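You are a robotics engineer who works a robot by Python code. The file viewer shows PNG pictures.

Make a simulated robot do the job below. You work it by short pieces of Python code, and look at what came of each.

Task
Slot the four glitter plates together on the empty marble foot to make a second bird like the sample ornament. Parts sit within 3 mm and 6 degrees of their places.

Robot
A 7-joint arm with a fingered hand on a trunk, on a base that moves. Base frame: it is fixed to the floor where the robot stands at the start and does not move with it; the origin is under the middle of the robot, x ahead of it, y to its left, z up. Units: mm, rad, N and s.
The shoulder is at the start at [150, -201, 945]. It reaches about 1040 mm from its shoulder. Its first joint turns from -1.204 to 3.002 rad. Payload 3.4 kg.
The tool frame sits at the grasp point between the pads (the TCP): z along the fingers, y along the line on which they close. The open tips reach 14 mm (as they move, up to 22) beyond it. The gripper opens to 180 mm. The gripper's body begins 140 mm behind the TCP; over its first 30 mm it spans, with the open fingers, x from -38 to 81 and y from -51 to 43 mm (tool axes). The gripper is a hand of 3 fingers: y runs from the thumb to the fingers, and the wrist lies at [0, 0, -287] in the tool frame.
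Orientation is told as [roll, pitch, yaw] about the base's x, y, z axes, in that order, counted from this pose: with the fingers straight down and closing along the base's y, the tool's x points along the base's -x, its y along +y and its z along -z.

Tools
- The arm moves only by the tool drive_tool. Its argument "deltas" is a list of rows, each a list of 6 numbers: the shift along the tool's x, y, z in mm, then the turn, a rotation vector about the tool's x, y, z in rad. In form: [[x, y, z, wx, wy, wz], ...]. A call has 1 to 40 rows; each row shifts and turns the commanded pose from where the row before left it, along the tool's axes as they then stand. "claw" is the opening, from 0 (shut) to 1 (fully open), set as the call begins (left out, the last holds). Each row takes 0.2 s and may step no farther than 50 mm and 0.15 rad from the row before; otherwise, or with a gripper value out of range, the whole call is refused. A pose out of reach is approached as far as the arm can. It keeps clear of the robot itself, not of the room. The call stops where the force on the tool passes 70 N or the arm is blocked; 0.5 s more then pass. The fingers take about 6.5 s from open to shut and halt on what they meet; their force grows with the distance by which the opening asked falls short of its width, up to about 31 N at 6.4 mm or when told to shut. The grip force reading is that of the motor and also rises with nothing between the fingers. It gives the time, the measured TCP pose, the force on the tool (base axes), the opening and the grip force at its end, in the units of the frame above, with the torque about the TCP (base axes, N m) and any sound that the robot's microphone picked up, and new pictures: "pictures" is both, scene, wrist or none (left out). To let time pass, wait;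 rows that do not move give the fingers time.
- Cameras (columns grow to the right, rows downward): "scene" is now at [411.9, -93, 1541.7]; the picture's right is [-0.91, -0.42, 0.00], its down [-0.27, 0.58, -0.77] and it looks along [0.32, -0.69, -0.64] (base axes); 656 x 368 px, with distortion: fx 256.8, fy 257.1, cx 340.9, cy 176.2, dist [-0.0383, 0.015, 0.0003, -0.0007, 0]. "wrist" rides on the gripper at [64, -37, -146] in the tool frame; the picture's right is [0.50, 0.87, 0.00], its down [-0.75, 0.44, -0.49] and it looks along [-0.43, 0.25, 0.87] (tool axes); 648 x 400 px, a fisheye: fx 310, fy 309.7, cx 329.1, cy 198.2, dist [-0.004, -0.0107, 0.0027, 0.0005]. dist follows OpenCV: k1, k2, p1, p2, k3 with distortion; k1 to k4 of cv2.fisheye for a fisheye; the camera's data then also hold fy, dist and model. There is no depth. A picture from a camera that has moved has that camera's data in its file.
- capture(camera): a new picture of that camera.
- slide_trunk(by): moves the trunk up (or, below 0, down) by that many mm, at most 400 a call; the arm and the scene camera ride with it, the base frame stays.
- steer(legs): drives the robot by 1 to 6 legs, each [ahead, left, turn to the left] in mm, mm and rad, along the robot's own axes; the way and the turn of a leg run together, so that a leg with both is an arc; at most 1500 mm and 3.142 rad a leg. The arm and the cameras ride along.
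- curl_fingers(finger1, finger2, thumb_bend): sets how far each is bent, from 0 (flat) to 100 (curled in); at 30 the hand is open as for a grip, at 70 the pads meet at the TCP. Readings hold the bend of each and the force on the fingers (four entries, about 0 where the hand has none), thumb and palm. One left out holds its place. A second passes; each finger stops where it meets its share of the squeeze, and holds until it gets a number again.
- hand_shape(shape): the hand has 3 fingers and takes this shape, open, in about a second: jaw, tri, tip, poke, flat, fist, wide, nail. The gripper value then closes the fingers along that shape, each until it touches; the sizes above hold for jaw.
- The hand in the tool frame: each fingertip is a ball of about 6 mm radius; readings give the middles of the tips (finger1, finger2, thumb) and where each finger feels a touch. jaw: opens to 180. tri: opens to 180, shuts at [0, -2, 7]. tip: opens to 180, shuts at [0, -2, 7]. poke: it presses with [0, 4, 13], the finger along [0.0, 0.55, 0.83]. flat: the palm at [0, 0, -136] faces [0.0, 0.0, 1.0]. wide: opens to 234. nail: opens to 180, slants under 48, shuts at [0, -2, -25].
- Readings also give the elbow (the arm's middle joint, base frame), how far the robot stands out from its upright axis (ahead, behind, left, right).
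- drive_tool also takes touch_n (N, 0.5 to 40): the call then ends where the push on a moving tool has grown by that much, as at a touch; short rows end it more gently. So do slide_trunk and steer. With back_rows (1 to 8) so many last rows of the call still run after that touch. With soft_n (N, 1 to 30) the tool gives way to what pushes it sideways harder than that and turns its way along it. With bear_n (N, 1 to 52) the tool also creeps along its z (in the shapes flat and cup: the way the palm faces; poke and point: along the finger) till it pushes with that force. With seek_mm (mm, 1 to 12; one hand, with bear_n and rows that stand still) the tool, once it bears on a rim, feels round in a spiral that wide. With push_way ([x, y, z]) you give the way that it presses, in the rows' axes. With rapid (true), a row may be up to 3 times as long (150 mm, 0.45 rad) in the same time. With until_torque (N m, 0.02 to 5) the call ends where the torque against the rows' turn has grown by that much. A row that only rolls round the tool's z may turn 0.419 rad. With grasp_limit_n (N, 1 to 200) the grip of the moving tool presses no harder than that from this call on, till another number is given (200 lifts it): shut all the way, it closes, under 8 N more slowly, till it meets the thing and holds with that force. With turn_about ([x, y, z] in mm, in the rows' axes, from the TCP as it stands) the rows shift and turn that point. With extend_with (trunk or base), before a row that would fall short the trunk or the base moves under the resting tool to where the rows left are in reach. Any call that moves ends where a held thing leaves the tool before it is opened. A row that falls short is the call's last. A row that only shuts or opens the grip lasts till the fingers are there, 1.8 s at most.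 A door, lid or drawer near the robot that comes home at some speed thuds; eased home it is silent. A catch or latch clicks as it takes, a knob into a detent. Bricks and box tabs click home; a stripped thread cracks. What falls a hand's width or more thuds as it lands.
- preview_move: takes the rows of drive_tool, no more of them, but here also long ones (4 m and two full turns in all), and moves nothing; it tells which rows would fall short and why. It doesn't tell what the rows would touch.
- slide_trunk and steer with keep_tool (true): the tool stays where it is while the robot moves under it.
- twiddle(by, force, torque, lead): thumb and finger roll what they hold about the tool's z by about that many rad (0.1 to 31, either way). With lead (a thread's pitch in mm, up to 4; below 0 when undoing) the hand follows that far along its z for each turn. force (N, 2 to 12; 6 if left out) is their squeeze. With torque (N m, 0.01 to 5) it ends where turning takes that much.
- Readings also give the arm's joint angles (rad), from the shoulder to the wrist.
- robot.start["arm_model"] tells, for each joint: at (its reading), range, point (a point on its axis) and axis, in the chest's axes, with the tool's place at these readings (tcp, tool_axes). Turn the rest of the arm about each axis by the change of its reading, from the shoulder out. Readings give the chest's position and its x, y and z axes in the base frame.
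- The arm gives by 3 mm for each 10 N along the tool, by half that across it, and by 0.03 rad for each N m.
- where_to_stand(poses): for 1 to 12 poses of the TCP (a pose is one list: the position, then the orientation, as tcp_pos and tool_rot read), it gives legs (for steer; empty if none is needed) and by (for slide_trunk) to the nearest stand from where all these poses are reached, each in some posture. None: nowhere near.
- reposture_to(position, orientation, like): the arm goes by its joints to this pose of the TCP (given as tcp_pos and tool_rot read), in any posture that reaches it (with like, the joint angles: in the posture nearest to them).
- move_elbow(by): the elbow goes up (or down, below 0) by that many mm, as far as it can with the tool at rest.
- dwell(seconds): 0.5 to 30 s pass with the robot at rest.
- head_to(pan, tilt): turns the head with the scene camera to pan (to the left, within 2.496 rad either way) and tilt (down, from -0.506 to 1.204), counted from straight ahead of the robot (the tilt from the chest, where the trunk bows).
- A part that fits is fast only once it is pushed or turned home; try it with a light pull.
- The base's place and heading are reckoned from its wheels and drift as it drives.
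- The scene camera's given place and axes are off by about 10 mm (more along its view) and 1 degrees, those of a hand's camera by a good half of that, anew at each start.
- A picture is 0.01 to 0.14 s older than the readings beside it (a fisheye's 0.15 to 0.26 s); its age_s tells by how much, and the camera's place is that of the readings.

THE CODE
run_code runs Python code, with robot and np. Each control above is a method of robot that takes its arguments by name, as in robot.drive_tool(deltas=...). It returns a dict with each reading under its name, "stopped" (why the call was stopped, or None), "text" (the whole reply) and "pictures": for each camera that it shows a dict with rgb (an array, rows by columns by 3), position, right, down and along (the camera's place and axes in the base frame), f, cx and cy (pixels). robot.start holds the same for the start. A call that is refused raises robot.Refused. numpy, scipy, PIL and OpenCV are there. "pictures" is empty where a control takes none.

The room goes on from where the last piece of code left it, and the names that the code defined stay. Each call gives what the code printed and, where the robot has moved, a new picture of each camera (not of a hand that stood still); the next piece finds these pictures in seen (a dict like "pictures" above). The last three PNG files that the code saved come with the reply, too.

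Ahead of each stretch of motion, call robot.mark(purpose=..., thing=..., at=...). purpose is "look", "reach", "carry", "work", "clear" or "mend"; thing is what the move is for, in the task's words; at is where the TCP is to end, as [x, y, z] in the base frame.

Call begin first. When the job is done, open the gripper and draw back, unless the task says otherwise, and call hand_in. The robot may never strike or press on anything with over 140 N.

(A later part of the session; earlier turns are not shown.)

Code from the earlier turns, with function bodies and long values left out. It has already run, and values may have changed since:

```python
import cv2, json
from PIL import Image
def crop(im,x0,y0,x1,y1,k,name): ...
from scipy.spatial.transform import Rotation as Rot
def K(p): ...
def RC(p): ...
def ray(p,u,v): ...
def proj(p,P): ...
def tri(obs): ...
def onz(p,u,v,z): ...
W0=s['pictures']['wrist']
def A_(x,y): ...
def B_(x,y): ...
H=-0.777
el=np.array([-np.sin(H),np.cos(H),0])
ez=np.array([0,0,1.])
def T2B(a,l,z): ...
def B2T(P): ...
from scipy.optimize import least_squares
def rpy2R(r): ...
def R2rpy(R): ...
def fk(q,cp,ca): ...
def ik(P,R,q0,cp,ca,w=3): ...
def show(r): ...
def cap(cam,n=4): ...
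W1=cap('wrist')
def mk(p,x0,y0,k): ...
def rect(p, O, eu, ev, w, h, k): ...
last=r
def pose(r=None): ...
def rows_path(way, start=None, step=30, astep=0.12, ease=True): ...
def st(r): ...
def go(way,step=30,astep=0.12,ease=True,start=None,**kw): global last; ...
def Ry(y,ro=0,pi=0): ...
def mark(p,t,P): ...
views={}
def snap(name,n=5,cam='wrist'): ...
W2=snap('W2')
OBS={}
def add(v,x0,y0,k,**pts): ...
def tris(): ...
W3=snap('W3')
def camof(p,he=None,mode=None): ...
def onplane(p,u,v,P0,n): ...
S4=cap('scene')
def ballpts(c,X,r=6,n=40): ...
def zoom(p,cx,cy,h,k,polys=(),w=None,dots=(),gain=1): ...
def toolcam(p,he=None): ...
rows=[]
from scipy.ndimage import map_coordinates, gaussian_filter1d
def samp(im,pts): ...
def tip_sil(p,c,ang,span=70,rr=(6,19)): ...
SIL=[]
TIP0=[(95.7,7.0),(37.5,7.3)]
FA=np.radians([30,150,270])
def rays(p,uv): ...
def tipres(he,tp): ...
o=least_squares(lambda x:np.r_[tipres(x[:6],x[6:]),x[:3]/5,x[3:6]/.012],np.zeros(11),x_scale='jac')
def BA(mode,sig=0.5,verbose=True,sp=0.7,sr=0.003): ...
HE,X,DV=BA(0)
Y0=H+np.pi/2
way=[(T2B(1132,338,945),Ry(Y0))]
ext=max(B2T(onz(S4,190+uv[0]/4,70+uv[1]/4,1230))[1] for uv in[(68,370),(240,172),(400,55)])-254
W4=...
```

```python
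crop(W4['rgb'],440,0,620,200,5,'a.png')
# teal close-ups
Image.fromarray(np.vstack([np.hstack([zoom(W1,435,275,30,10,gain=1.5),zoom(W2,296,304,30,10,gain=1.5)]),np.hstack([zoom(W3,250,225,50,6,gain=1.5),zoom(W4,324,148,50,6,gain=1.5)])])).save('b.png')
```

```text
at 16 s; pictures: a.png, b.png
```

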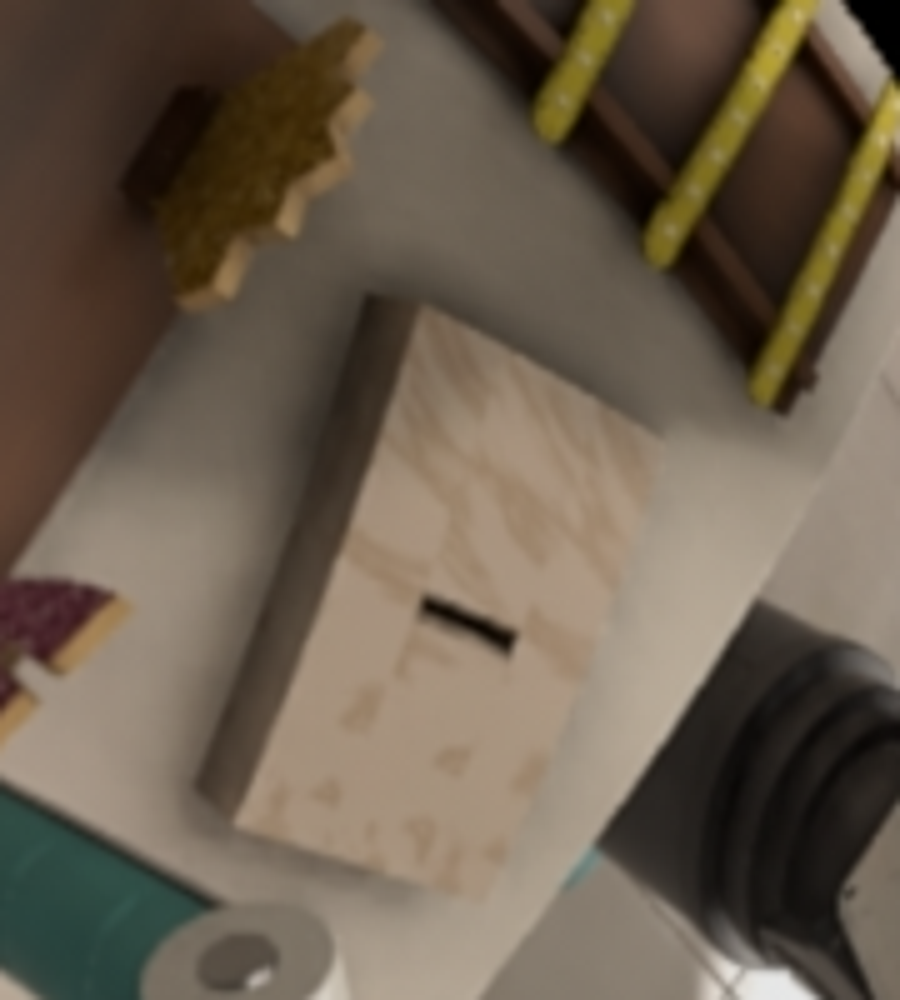

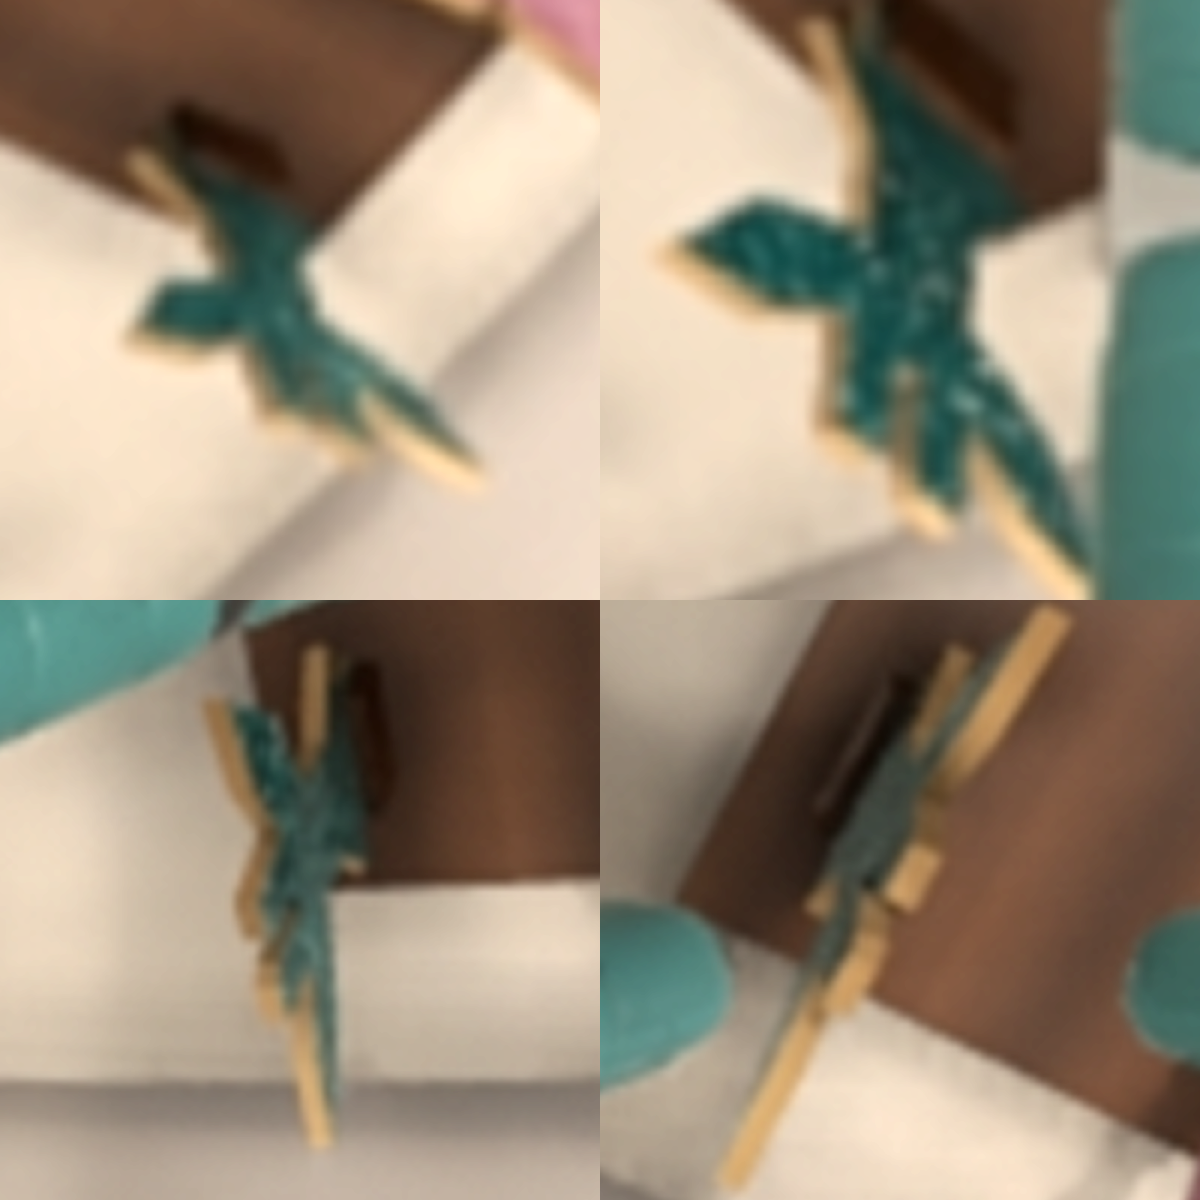

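```python
add('W4',170,0,4,navyL=(813,225),swL=(178,377),tail=(1178,480),beak=(772,970),rackBL=(468,590),sm2=(493,87))
add('W4',440,0,5,mFR=(422,303),mNR=(667,435),mFL=(234,827),mNL=(485,903),slotF=(422,606),slotN=(514,646),yelL=(224,297))
add('W1',405,245,10,tealR=(128,343),tealL=(487,487),footR=(133,155))
add('W2',266-60,274,10,tealR=(668,252),footR=(818,20),prR=(825,428),prL=(950,532))
add('W3',200,175-100,6,tealR=(218,700),tealL=(322,1147),footR=(317,647),footL=(352,868),prR=(247,895),prL=(272,1018))
add('W4',274-100,98-100,6,tealR=(1057,609),tealL=(733,1187),footR=(962,648),footL=(818,912),prR=(928,851),prL=(843,1008))
TIP0.append((28.9,6.7))
for fi,(c,a) in enumerate([((373,163),180),((327,226),-90),((283,162),-5)]):SIL.append((2,fi,W4,tip_sil(W4,c,a,rr=(4,15) if fi==1 else (7,19))))
he1,X1,_=BA(1,verbose=False);HE,X,DV=BA(0)
```

```text
mode 1 cost 77.3 he [ 4.203 -3.572 -5.166] [  0.74    9.459 -12.056] sd [0.794 0.622 1.48  2.994 2.687 1.366] tips [-0.116 -0.193 -0.081  1.068 -0.126  0.548  0.39 ]
  W1 [-0.1  0.2 -0. ] [-1.2 -0.4  8.3] rms 0.42
  W2 [-0.7 -0.1 -0.3] [-2.1 -0.3  6.7] rms 0.5
  W3 [ 0.9  1.  -0.2] [ 3.1  2.2 -0.5] rms 0.85
  W4 [ 0.4 -1.   0.6] [ -0.1   0.9 -10.6] rms 0.36
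mode 0 cost 76.3 he [ 3.627 -3.637 -4.031] [ -1.233  10.016 -12.228] sd [0.832 0.618 1.56  3.032 2.712 1.361] tips [-0.15  -0.83  -0.1    0.824 -0.134  0.368  0.389]
  W1 [-0.2 -0.1  0.2] [-0.9 -0.7  6.2] rms 0.42
  W2 [-0.1  0.2 -0.4] [-1.6 -1.6  5.3] rms 0.52
  W3 [ 0.5  0.3 -0.7] [ 1.6  3.3 -1.3] rms 0.84
  W4 [-0.1 -0.4  1.2] [  0.2   1.3 -12.1] rms 0.37
slotN [930.2 210.8 817.5] W1[ 0.5 -0.5] W2[0.2 0.3] W3[-0.5 -0.2] W4[ 0.2 -0.2]
slotF [958.7 220.1 817.2] W1[-0.5  0.6] W2[-0.1 -0.6] W3[0.4 0.7] W4[-0.1 -0.1]
rackFL [1034.   378.5  802.5] W1[0.2 0.3] W2[0.4 0.1] W3[-0.2 -0.4]
rackFR [1039.5  139.5  798.4] W1[ 0.2 -0.7] W2[-0.7  0.2] W3[0.1 0.2]
mNR [923.6 145.4 816.2] W1[-0.1 -0.2] W2[-0.   0.1] W3[-0.3 -0.5] W4[0.  1.1]
mFR [999.9 170.9 816.8] W1[-0.6  0.1] W2[-0.6 -0.4] W3[-0.   0.4] W4[0.1 1. ]
mFL [964.7 284.9 816.2] W1[-0.2 -0. ] W2[0.5 0.3] W4[ 0.  -0.4]
beak [1052.5  408.6  861.4] W1[ 0.1 -0.5] W2[-0.6 -0. ] W4[-0.   0.3]
tealR [1135.9  298.   876.8] W1[-0.1 -0.6] W2[-0.5 -0.3] W3[-0.7 -0. ] W4[0.1 1. ]
navyL [1136.3  261.7  859.3] W1[0.3 0.6] W2[0.5 0.6] W3[ 0.4 -1.1] W4[-0.3 -0.3]
yelL [1057.2  209.3  855. ] W1[-0.   0.9] W2[1.  0.2] W3[-0.  -1.8] W4[-0.2  0.1]
eye [1055.1  381.4  862.2] W1[0.1 0.1] W2[-0.1 -0.1]
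mNL [887.8 260.5 816.2] W3[0.1 0.2] W4[-0.  -0.2]
tealL [1133.8  385.2  878. ] W3[-0.2 -0.1] W1[-0.5 -0.2] W4[0.  0.3]
tail [1056.4  262.8  883.3] W3[-0.7  4.1] W2[ 0.3 -2. ] W4[ 0.4 -0.3]
sm1 [1274.9  221.7  810.2] W3[ 0.2 -0. ] W2[0.  0.2] W1[-0.3  0.1]
sm2 [1205.3  267.7  817.2] W3[0.9 0. ] W2[0.  0.6] W1[-0.  -0.2] W4[-0.2 -0.5]
swL [1211.5  320.3  935.7] W1[1.  0.5] W2[ 0.6 -0.2] W4[-0.1 -0.4]
footR [1135.8  317.9  818.2] W1[ 0.2 -0.2] W2[-0.4  0.1] W3[-0.1 -0.3] W4[-0.   0.3]
prR [1135.4  329.9  882. ] W2[ 0.3 -0.1] W3[-0.1  0.2] W4[ 0.1 -0.2]
prL [1134.6  352.6  883.8] W2[-0.8 -0.2] W3[0.4 0.1] W4[-0.1  0.1]
footL [1135.   364.3  821.9] W3[0.3 0.4] W4[-0.  -0.4]
at 16 s; pictures: none, as the robot has not moved
```

```python
del OBS['tail']['W3'];del OBS['yelL']
import copy
for fs in(0.99,1.0,1.01):
    for p in views.values():p['f']=310*fs;p['fy']=309.7*fs
    print(fs);BA(0,verbose=False)
for p in views.values():p['f']=310;p['fy']=309.7
HE,X,DV=BA(0,verbose=False)
def camv(v):
    c=camof(views[v]);d=DV.get(v,np.zeros(6));dR=Rot.from_rotvec(d[3:]).as_matrix();P=views[v]['tcp'][0]
    c['position']=P+dR@(c['position']-P)+d[:3];c['right'],c['down'],c['along']=(dR@RC(c)).T;return c
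def grid(im,u0,v0,k,su=-1,sv=-1,step=10,gain=1.4):
    im=np.clip(im*gain,0,255).astype(np.uint8).copy();h,w=im.shape[:2]
    for i in range(0,int(w/k)+1,step):
        for j in range(0,int(h/k)+1,step):cv2.drawMarker(im,(int(i*k),int(j*k)),(255,0,0),cv2.MARKER_CROSS,5,1)
        cv2.putText(im,str(u0+su*i),(int(i*k)-10,12),0,.35,(0,0,255),1)
    for j in range(step,int(h/k)+1,step):cv2.putText(im,str(v0+sv*j),(2,int(j*k)+4),0,.35,(0,0,255),1)
    return im
ims=[grid(rect(camv(v),T2B(a,400,900),-el,-ez,120,110,5),400,900,5) for v,a in(('W1',1133),('W2',1133),('W3',1133),('W4',1137))]
Image.fromarray(np.vstack([np.hstack(ims[:2]),np.hstack(ims[2:])])).save('a.png')
ims=[grid(rect(camv(v),T2B(a,420,910),-el,-ez,170,120,4),420,910,4) for v,a in(('W1',1053),('W2',1053),('W4',1057))]
Image.fromarray(np.vstack(ims)).save('b.png')
```

```text
0.99
mode 0 cost 55.7 he [ 2.928 -2.65  -2.676] [  1.878  10.163 -11.579] sd [0.811 0.613 1.518 3.031 2.737 1.358] tips [-0.153 -0.716 -0.122  0.819 -0.146  0.361  0.379]
  W1 [-0.2 -0.1  0. ] [-1.7 -1.7  5. ] rms 0.42
  W2 [ 0.   0.1 -0.2] [-2.1  0.1  6. ] rms 0.38
  W3 [ 0.1  0.2 -0.8] [ 2.7  3.3 -1.6] rms 0.39
  W4 [ 0.  -0.2  1.3] [  0.2   0.8 -14.5] rms 0.37
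1.0
mode 0 cost 52.9 he [ 3.5   -3.578 -3.97 ] [ -1.068  10.478 -12.197] sd [0.838 0.624 1.581 3.049 2.693 1.362] tips [-0.165 -0.897 -0.081  0.782 -0.144  0.334  0.378]
  W1 [-0.3 -0.1  0.1] [-0.8 -0.7  6. ] rms 0.4
  W2 [ 0.1  0.1 -0.2] [-1.7 -0.6  5.5] rms 0.37
  W3 [ 0.3  0.2 -0.9] [ 2.3  2.3 -1.6] rms 0.39
  W4 [-0.1 -0.2  1. ] [ -0.5   1.1 -12.7] rms 0.35
1.01
mode 0 cost 51.6 he [ 4.061 -4.511 -5.255] [ -4.009  10.821 -12.821] sd [0.869 0.642 1.655 3.091 2.677 1.372] tips [-0.177 -1.078 -0.045  0.744 -0.144  0.306  0.376]
  W1 [-0.4 -0.1  0.2] [0.1 0.2 6.9] rms 0.39
  W2 [ 0.3  0.2 -0.1] [-1.4 -1.2  5. ] rms 0.36
  W3 [ 0.4  0.2 -1. ] [ 1.9  1.4 -1.6] rms 0.4
  W4 [-0.2 -0.2  0.8] [ -1.1   1.5 -10.8] rms 0.33
mode 0 cost 52.9 he [ 3.5   -3.578 -3.97 ] [ -1.068  10.478 -12.197] sd [0.838 0.624 1.581 3.049 2.693 1.362] tips [-0.165 -0.897 -0.081  0.782 -0.144  0.334  0.378]
  W1 [-0.3 -0.1  0.1] [-0.8 -0.7  6. ] rms 0.4
  W2 [ 0.1  0.1 -0.2] [-1.7 -0.6  5.5] rms 0.37
  W3 [ 0.3  0.2 -0.9] [ 2.3  2.3 -1.6] rms 0.39
  W4 [-0.1 -0.2  1. ] [ -0.5   1.1 -12.7] rms 0.35
at 16 s; pictures: a.png, b.png
```

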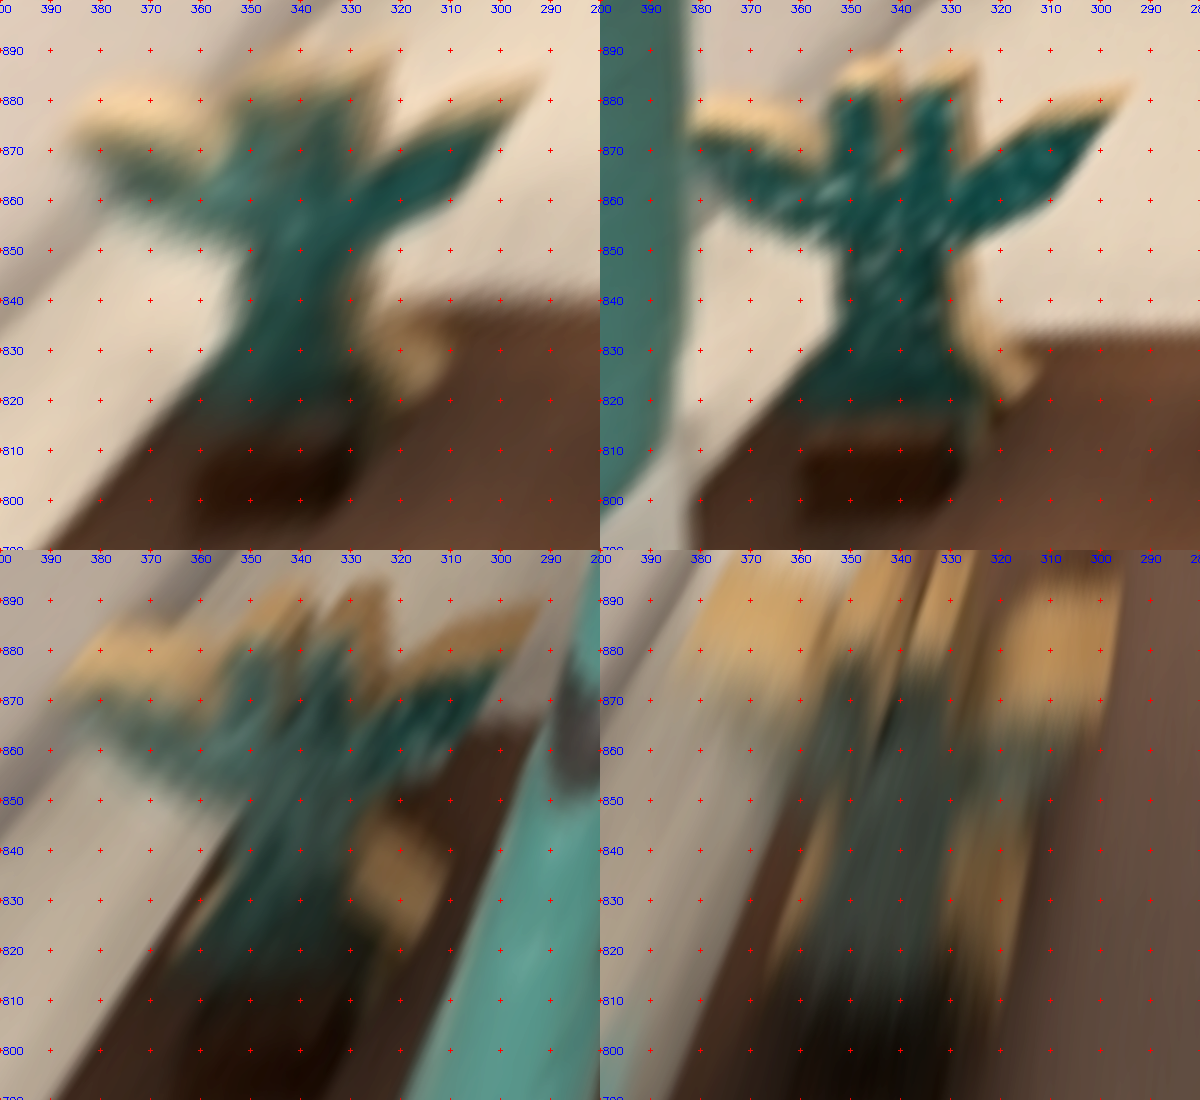

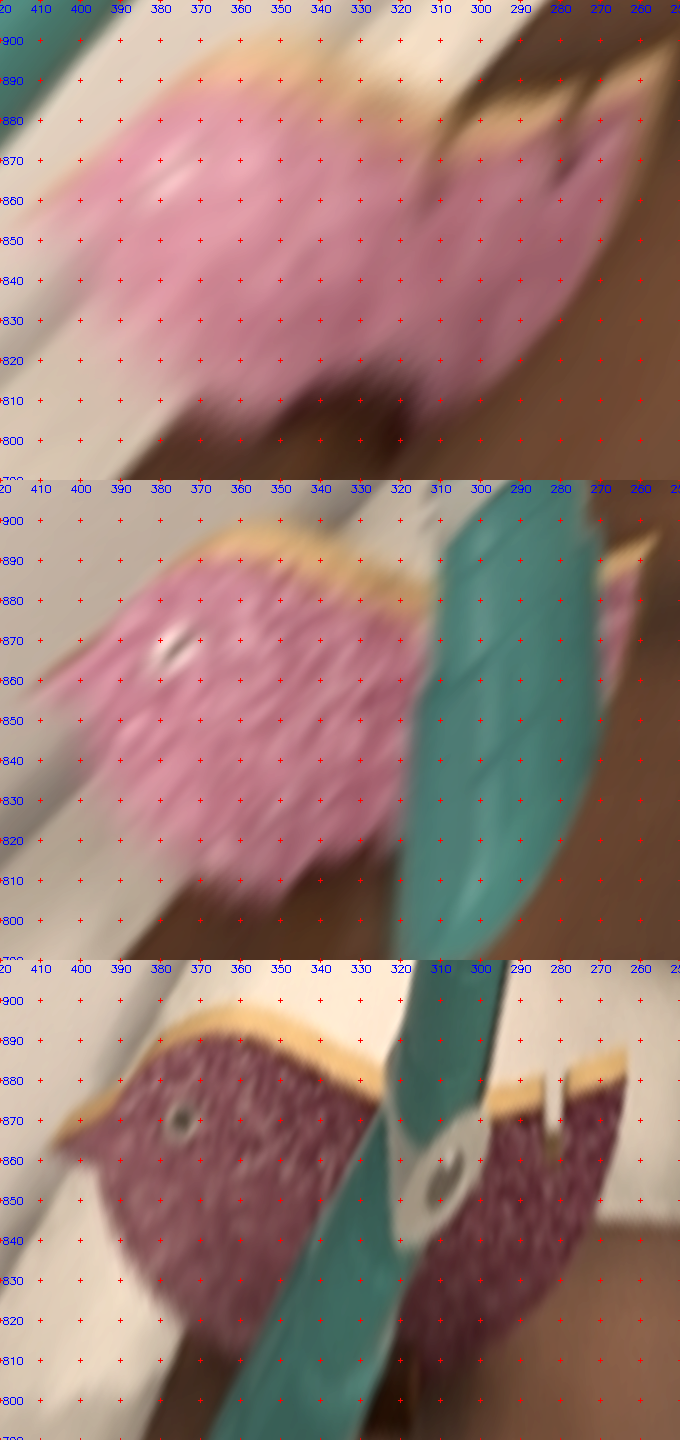

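```python
c=camof(W4)
for n,z in(('tealR',877.3),('tealL',877.3),('prR',883),('prL',883),('footR',819.5),('footL',819.5),('swL',935.7)):print(n,B2T(onz(c,*OBS[n]['W4'],z)))
Pg=T2B(1131.8,341.8,863)
mark('reach','teal glitter plate (stand)',Pg)
go([(T2B(1131.8,341.8,915),Ry(Y0+0.012)),(T2B(1131.8,341.8,890),Ry(Y0+0.012))],step=15,claw=0.2)
W5=snap('W5');P,R=W5['tcp'];print(R.T@(W5['position']-P))
crop(W5['rgb'],100,0,420,290,4,'a.png')
```

```text
tealR [1137.378  297.654  877.3  ]
tealL [1133.748  385.026  877.3  ]
prR [1136.022  329.836  883.   ]
prL [1134.734  352.745  883.   ]
footR [1136.787  317.57   819.5  ]
footL [1134.586  365.402  819.5  ]
swL [1211.376  321.547  935.7  ]
stop: None t 17.1 T [1133.2  343.1  889.7] rot [-0.006, 0.002, 0.804] F [ 0.2 -0.5 -0.4] M [-0.01  0.02  0.  ] w 34.4 ff 0.1 [0.0, 0.1, 0.0, 0.0, 0.1, 0.0] tips [[20.9, 12.0, 7.4], [-20.8, 12.3, 7.3], [0.2, -23.5, 7.1]] q [2.449, -0.183, -1.527, 0.963, -1.216, 1.772, 1.175]
[  64.861  -35.17  -144.562]
at 17 s; pictures: scene, wrist, a.png
```

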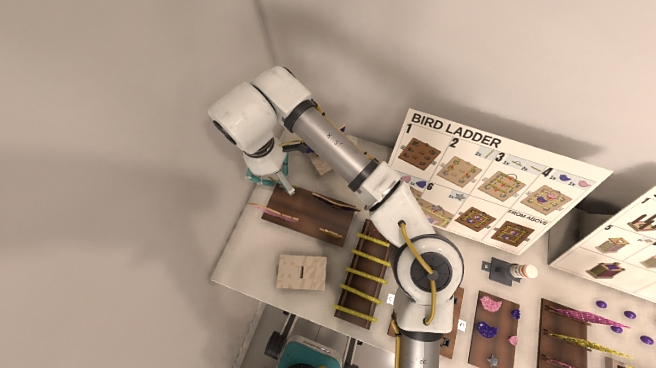

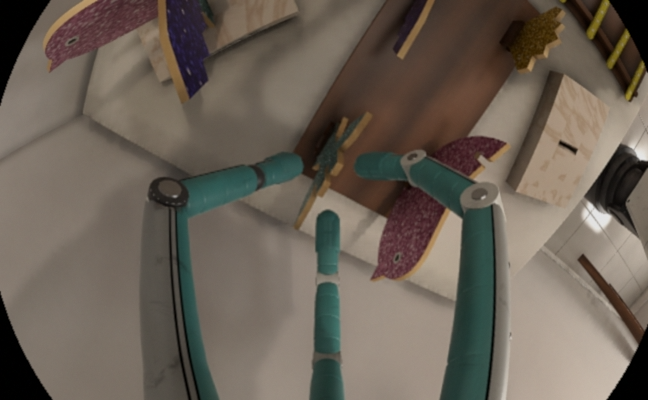

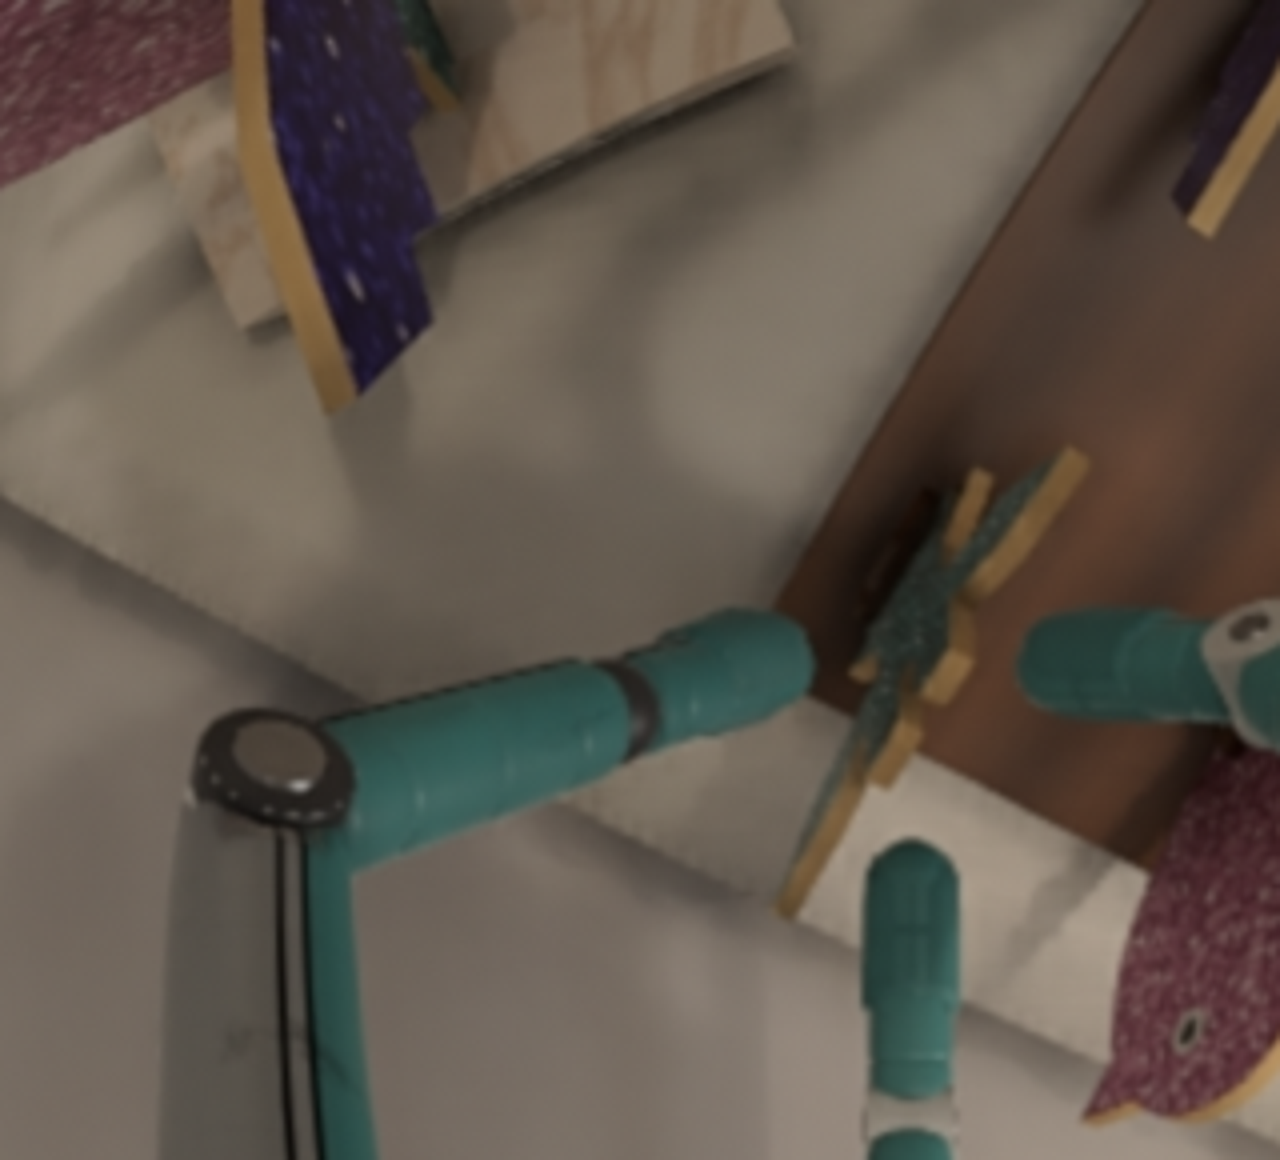

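```python
add('W5',100,0,4,tealR=(1079,452),tealL=(787,917),footR=(984,470),footL=(860,677),prR=(962,654),prL=(880,785),navyL=(1199,235),swL=(337,413),sm2=(793,47),rackBL=(773,607),beak=(1092,1123))
crop(W5['rgb'],440,0,640,220,5,'a.png')
```

```text
at 17 s; pictures: a.png
```

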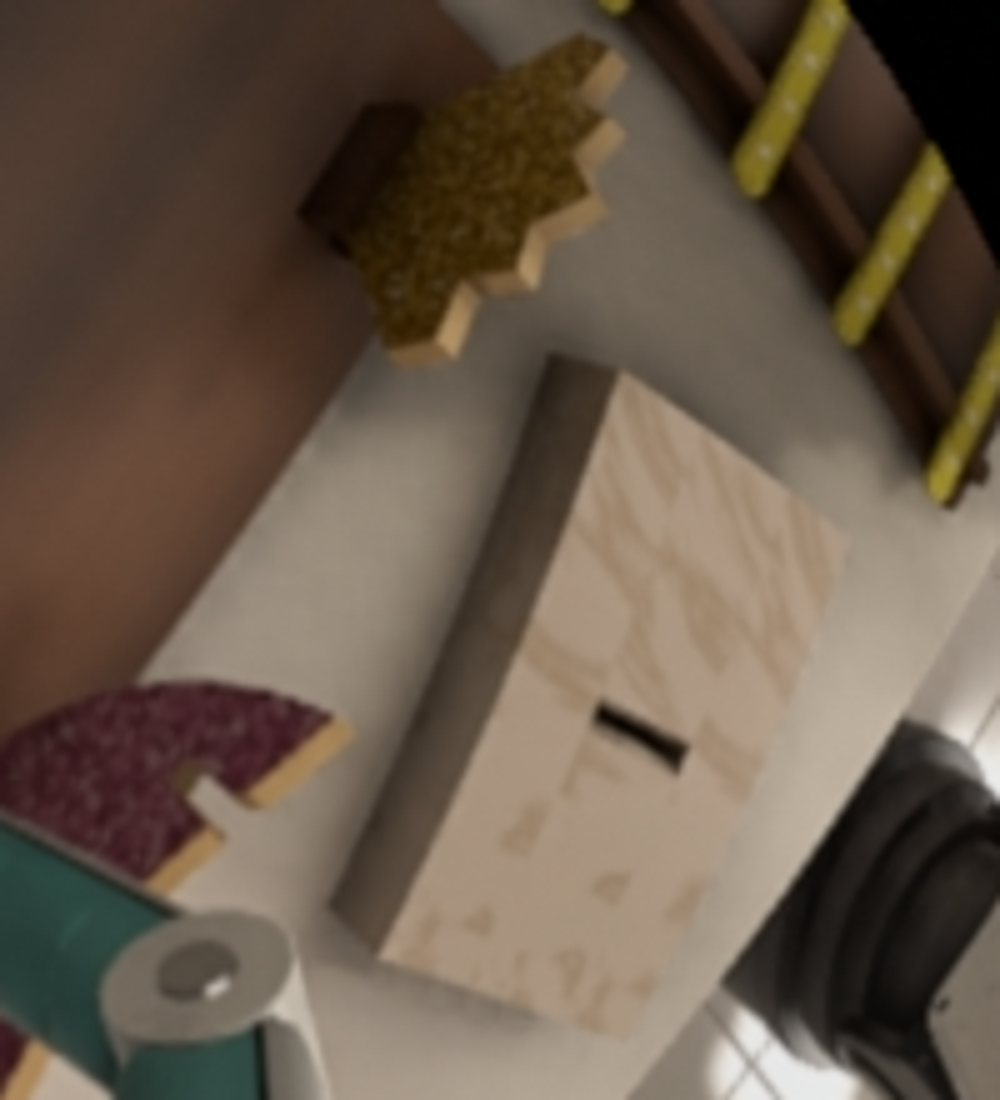

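```python
add('W5',440,0,5,mFR=(621,371),mNR=(850,538),mFL=(379,957),mNL=(622,1040),slotF=(596,712),slotN=(684,762),tail=(345,725))
he1,X1,_=BA(1,verbose=False,sp=1.0,sr=0.005);HE,X,DV=BA(0,sp=1.0,sr=0.005)
def truepose(v):
    P,R=views[v]['tcp'];d=DV[v];return P+d[:3],Rot.from_rotvec(d[3:]).as_matrix()@R
P,R=truepose('W5')
for n in('tealR','tealL','prR','prL','footR','footL','swL'):print(n,R.T@(X[n]-P))
```

```text
mode 1 cost 71.5 he [ 3.983 -3.218 -5.175] [  2.408  10.428 -11.587] sd [0.812 0.7   1.538 3.508 2.823 1.42 ] tips [-0.157 -0.288 -0.01   0.978 -0.154  0.47   0.357]
  W1 [-0.3  0.4 -0.2] [-2.3 -0.4  8.4] rms 0.43
  W2 [-0.6 -0.3  0.1] [-4.8  2.1  6.7] rms 0.4
  W3 [ 0.3  0.2 -0.9] [ 3.8  3.5 -1.2] rms 0.38
  W4 [-0.5 -1.9 -0.5] [ -2.8   3.5 -11.6] rms 0.56
  W5 [1.7 2.1 2.4] [ 3.3 -3.7  1.3] rms 0.4
mode 0 cost 67.3 he [ 3.593 -3.366 -4.472] [  0.644  10.955 -11.902] sd [0.835 0.702 1.595 3.516 2.808 1.419] tips [-0.176 -0.676 -0.027  0.831 -0.158  0.363  0.358]
  W1 [-0.4 -0.1  0.2] [-1.5 -0.9  6.5] rms 0.43
  W2 [ 0.1  0.2 -0.2] [-3.7  1.   5.7] rms 0.41
  W3 [ 0.2  0.  -1.8] [ 2.8  5.  -1.7] rms 0.38
  W4 [-0.6 -0.5 -0.1] [ -1.9   3.6 -12.9] rms 0.55
  W5 [0.7 0.3 1.9] [ 2.7 -3.3  1.9] rms 0.4
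slotN [929.7 210.7 816.7] W1[ 0.6 -0.5] W2[0.4 0.3] W3[-0.5 -0. ] W4[-0.1 -0.2] W5[ 0.3 -0.3]
slotF [958.4 219.6 816.6] W1[-0.5  0.7] W2[-0.1 -0.7] W3[0.3 0.6] W4[-0.2 -0.3] W5[0.1 0.2]
rackFL [1033.6  378.   801.7] W1[0.2 0.3] W2[0.4 0.1] W3[-0.2 -0.5]
rackFR [1039.1  139.   798.3] W1[ 0.2 -0.6] W2[-0.4  0.2] W3[0.  0.1]
mNR [923.1 145.1 815.7] W1[ 0.  -0.1] W2[0.3 0.2] W3[-0.3 -0.4] W4[-0.2  1. ] W5[ 0.3 -0.4]
mFR [999.7 170.2 816.5] W1[-0.7  0.2] W2[-0.5 -0.6] W3[-0.2  0.1] W4[0.  0.6] W5[0.  0.5]
mFL [964.3 284.6 815.7] W1[-0.2  0.1] W2[0.6 0.2] W4[-0.  -0.4] W5[ 0. -0.]
beak [1052.4  408.2  860.5] W1[ 0.1 -0.4] W2[-0.6 -0.1] W4[-0.1  0.3] W5[0.1 0. ]
tealR [1135.7  297.2  876.4] W1[-0.2 -0.5] W2[-0.7 -0.4] W3[-1.  -0.1] W4[0.2 0.5] W5[-0.   0.4]
navyL [1135.6  261.3  859.2] W1[0.5 0.7] W2[0.8 0.6] W3[ 0.5 -0.7] W4[-0.1 -0.1] W5[-0.1 -0.4]
eye [1053.4  377.5  864.8] W1[0.2 0.2] W2[-0.1 -0.2]
mNL [886.4 260.7 813.8] W3[0.2 0.2] W4[-0.6 -0.2] W5[ 0.4 -0. ]
tealL [1133.4  384.3  877.3] W3[-0.1 -0.2] W1[-0.6 -0.3] W4[0.3 0.1] W5[-0.2  0.2]
tail [1057.2  262.9  885.4] W2[-0.3 -0.1] W4[0.5 0.1] W5[-0.4  0. ]
sm1 [1274.   220.9  810.1] W3[ 0.1 -0.1] W2[0.1 0.2] W1[-0.3  0.1]
sm2 [1205.2  267.1  816.3] W3[0.6 0. ] W2[0.1 0.5] W1[-0.1 -0.1] W4[-0.7 -0.6] W5[0.3 0.1]
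swL [1210.9  319.9  935.3] W1[1.1 0.5] W2[ 0.7 -0.1] W4[-0.1 -0.3] W5[ 0.  -0.1]
rackBL [1030.8 1006.2 -870.3] W4[2.6 0. ] W5[-2.  -0.1]
footR [1135.4  317.1  817.8] W1[ 0.1 -0.1] W2[-0.4  0. ] W3[-0.2 -0.4] W4[0.1 0.1] W5[-0.1  0.3]
prR [1134.9  329.2  881.7] W2[ 0.3 -0.2] W3[-0.2  0.4] W4[ 0.4 -0.2] W5[-0.2 -0. ]
prL [1134.3  352.3  883.1] W2[-0.6 -0.2] W3[0.4 0.4] W4[-0.2  0.2] W5[ 0.1 -0.3]
footL [1134.5  363.5  821.5] W3[0.3 0.4] W4[ 0.1 -0.3] W5[-0.1 -0.1]
tealR [46.197 -1.151 15.209]
tealL [-40.945   0.086  14.332]
prR [14.192 -0.722  9.883]
prL [-8.871 -0.448  8.519]
footR [26.387 -0.486 73.863]
footL [-20.087  -0.232  70.133]
swL [ 24.361 -77.141 -42.981]
at 17 s; pictures: none, as the robot has not moved
```

```python
del OBS['rackBL']
def drv(rows,**kw):
    global last
    last=robot.drive_tool(deltas=[[float(x) for x in r] for r in rows],**kw);st(last);return last
Z6=[0]*6
drv([[1.2,1.0,8,0,0,-.007],[1.1,1.0,9,0,0,-.007],[0,0,7,0,0,0],[0,0,4.6,0,0,0]],touch_n=4)
if not last['stopped']:
    W6=snap('W6')
    drv([Z6]*3,claw=0.0)
    W7=snap('W7')
    Image.fromarray(np.hstack([zoom(p,330,170,100,4,gain=1.4,w=80) for p in(W6,W7)])).save('a.png')
print(last['text'])
```

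```text
stop: None t 18.7 T [1128.8  339.6  861.8] rot [-0.004, 0.001, 0.821] F [ 0.3 -0.8 -0.9] M [0.01 0.01 0.01] w 34.4 ff 0.1 [0.0, 0.1, 0.0, 0.0, 0.0, 0.0] tips [[20.9, 12.0, 7.4], [-20.8, 12.3, 7.3], [0.2, -23.5, 7.1]] q [2.409, -0.161, -1.541, 1.035, -1.237, 1.728, 1.194]
stop: None t 20.7 T [1128.8  339.6  861.6] rot [-0.004, 0.001, 0.821] F [ 0.3 -0.3 -0.4] M [-0.01 -0.01  0.03] w 5.4 ff 31.5 [0.1, 0.0, 0.0, 0.0, 31.2, 0.1] tips [[1.1, 3.3, 5.5], [-3.6, 3.1, 5.3], [-1.0, -7.0, 4.8]] q [2.409, -0.161, -1.541, 1.035, -1.237, 1.728, 1.194]
t: 20.7
tcp_pos: [1043.0, -549.3, 861.6]
tool_rot: [-0.004, 0.001, 0.821]
force: [0.0, -0.4, -0.4]
mean force: [0.33, -0.05, 0.06]
torque: [-0.01, 0.0, 0.03]
grip_width: 5.4
finger_force: 31.5
shape: jaw
bend: [71.0, 71.0, 68.0]
finger forces: [0.1, 0.0, 0.0, 0.0, 31.2, 0.1]
fingertips: [[1.1, 3.3, 5.5], [-3.6, 3.1, 5.3], [-1.0, -7.0, 4.8]]
touch: [-, -, [-1.1, -4.2, 5.2]]
joint angles: [2.409, -0.161, -1.541, 1.035, -1.237, 1.728, 1.194]
elbow: [735.2, -723.7, 1087.5]
joints allow a turn about the tool's z of: [1.92, -4.189]
trunk travel left (down, up): [-60.0, 482.0]
robot x, y, heading: [465.2, -297.7, -0.78]
stands out: [698.0, 281.0, 288.0, 269.0]
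chest position: [559.4, -397.1, 952.0]
chest axes: [[0.6352, -0.6303, -0.4463], [0.7046, 0.7096, 0.0007], [0.3163, -0.3149, 0.8949]]
head pan, tilt: [0.353, 1.199]
at 21 s; pictures: scene, wrist, a.png
```

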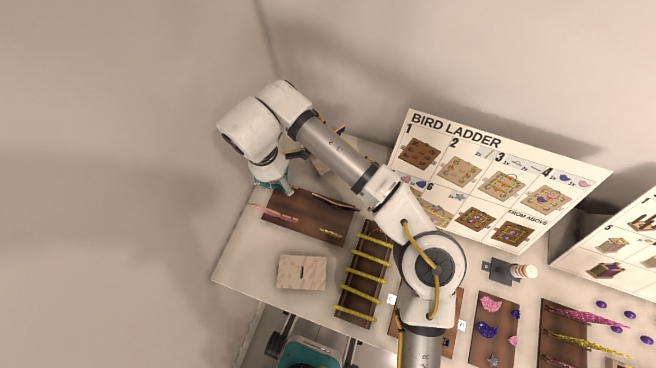

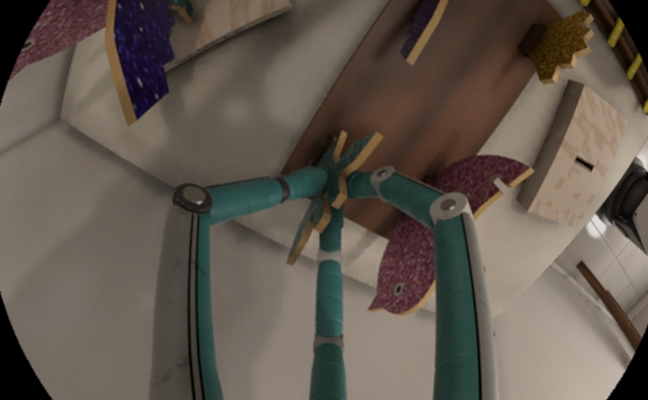

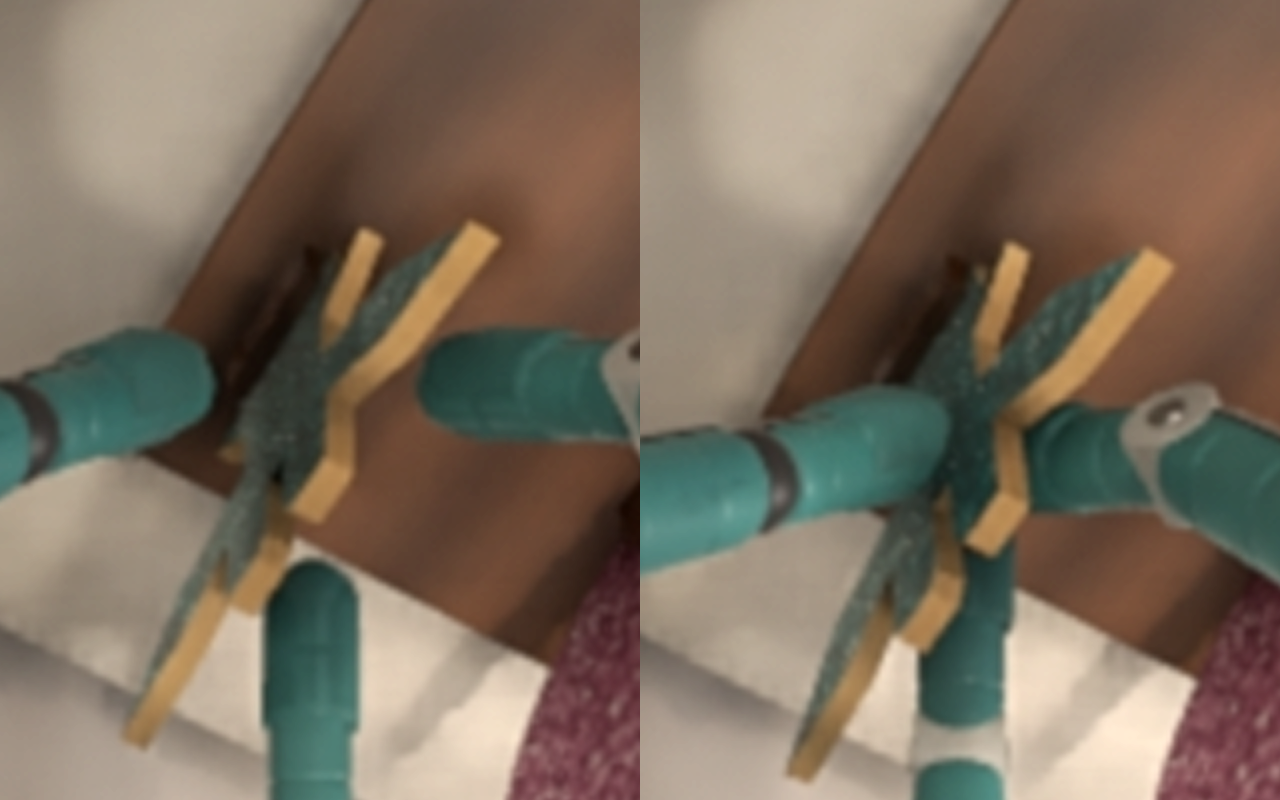

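```python
TM={'tealR':(43.6,0,5.5),'tealL':(-43.6,0,5.5),'prR':(11.5,0,0),'prL':(-11.5,0,0),'footR':(23.3,0,63),'footL':(-23.3,0,63)}
def px(x0,y0,k,**pts): return {n:(x0+(x+.5)/k-.5,y0+(y+.5)/k-.5) for n,(x,y) in pts.items()}
def pnp(c,M,ob,x0,prior=(5,5,3,.1,.1,.1),sig=.3):
    ns=list(ob);Pm=np.array([M[n] for n in ns],float);uv=np.array([ob[n] for n in ns]);x0=np.array(x0,float)
    f=lambda x:np.r_[(proj(c,Rot.from_rotvec(x[3:]).apply(Pm)+x[:3])-uv).ravel()/sig,(x-x0)/prior]
    o=least_squares(f,x0,x_scale='jac');print('pose',o.x,'sd',np.sqrt(np.diag(np.linalg.inv(o.jac.T@o.jac))),'res',(o.fun[:-6]*sig).round(1));return o.x
def app(x,P): return Rot.from_rotvec(x[3:]).apply(np.array(P,float))+x[:3]
TC=toolcam(W7)
x6=pnp(TC,TM,px(250,70,4,tealR=(486,229),tealL=(134,744),prR=(338,461),prL=(243,611),footR=(372,232),footL=(229,461)),[0,-2,-20,0,0,0])
x7=pnp(TC,TM,px(250-160,70,4,tealR=(1160,255),tealL=(797,778),prR=(1014,495),prL=(912,646),footR=(1018,246)),[0,-2,-20,0,0,0])
print(app(x6,[[0,0,26],[0,0,80]]),app(x7,[[0,0,26],[0,0,80]]))
Image.fromarray(np.hstack([zoom(p,335,190,80,7,gain=1.6,w=55) for p in(W6,W7)])).save('a.png')
```

```text
pose [  1.809  -4.716 -21.092  -0.009  -0.001   0.007] sd [0.157 0.121 0.348 0.003 0.003 0.002] res [ 0.  -0.5  0.1  0.6  0.1  1.1 -0.2 -1.1 -0.1  0.8  0.  -0.9]
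pose [  2.017  -0.4   -25.703   0.044  -0.006   0.004] sd [0.153 0.127 0.333 0.004 0.003 0.003] res [ 0.3 -0.2  0.2  0.4 -0.5  0.9  0.1 -1.2 -0.1  0.1]
[[ 1.786 -4.478  4.907]
 [ 1.737 -3.982 58.904]] [[ 1.874 -1.55   0.271]
 [ 1.577 -3.937 54.218]]
at 21 s; pictures: a.png
```

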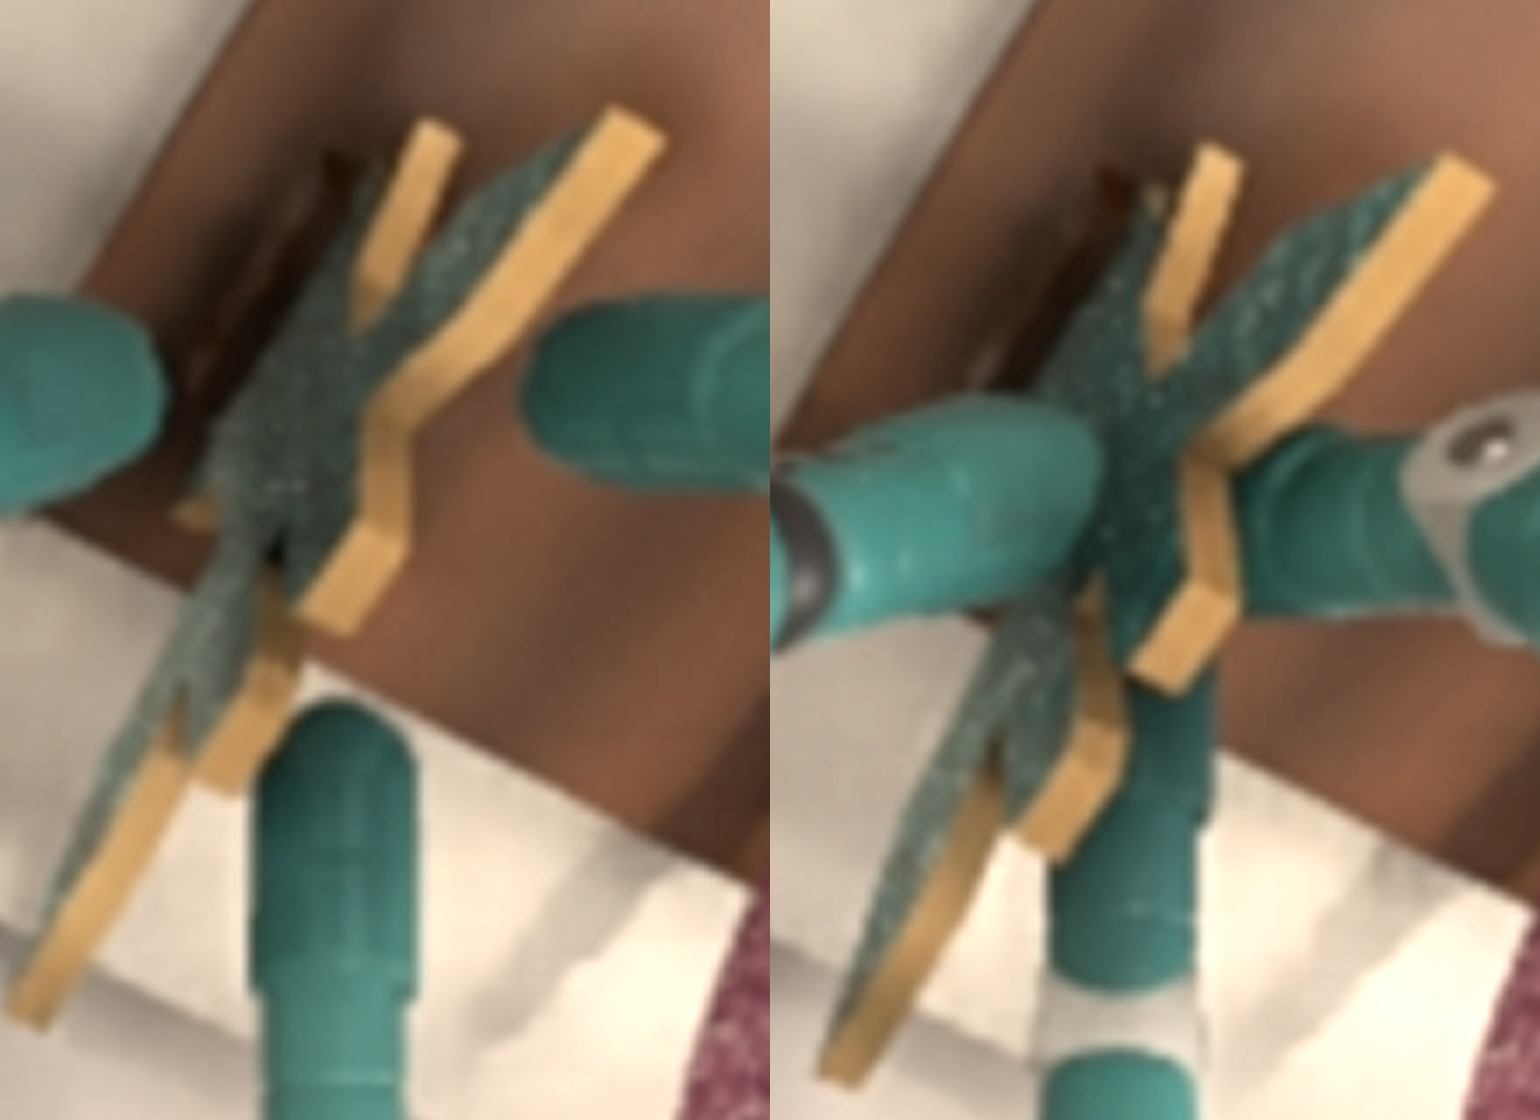

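```python
mark('carry','teal glitter plate (stand)',T2B(944,215,860))
drv([[0,0,-4,0,0,0],[0,0,-7,0,0,0],[0,0,-9,0,0,0],[0,0,-15,0,0,0],[0,0,-22,0,0,0],[0,3,-25,0,0,0],[0,10,-22,0,0,0]])
W8=snap('W8')
Image.fromarray(np.hstack([zoom(p,335,190,80,7,gain=1.6,w=55) for p in(W7,W8)])).save('a.png')
```

```text
stop: None t 22.7 T [1116.6  339.5  964.7] rot [-0.004, 0.001, 0.821] F [-0.1  0.5 -1.2] M [0.01 0.02 0.  ] w 4.9 ff 30.6 [2.2, 55.9, 0.1, 0.0, 32.2, 0.0] tips [[-3.9, 4.7, 3.3], [-7.2, 0.0, 6.8], [-1.0, -7.0, 4.8]] q [2.555, -0.215, -1.468, 0.85, -1.168, 1.883, 1.122]
at 23 s; pictures: scene, wrist, a.png
```

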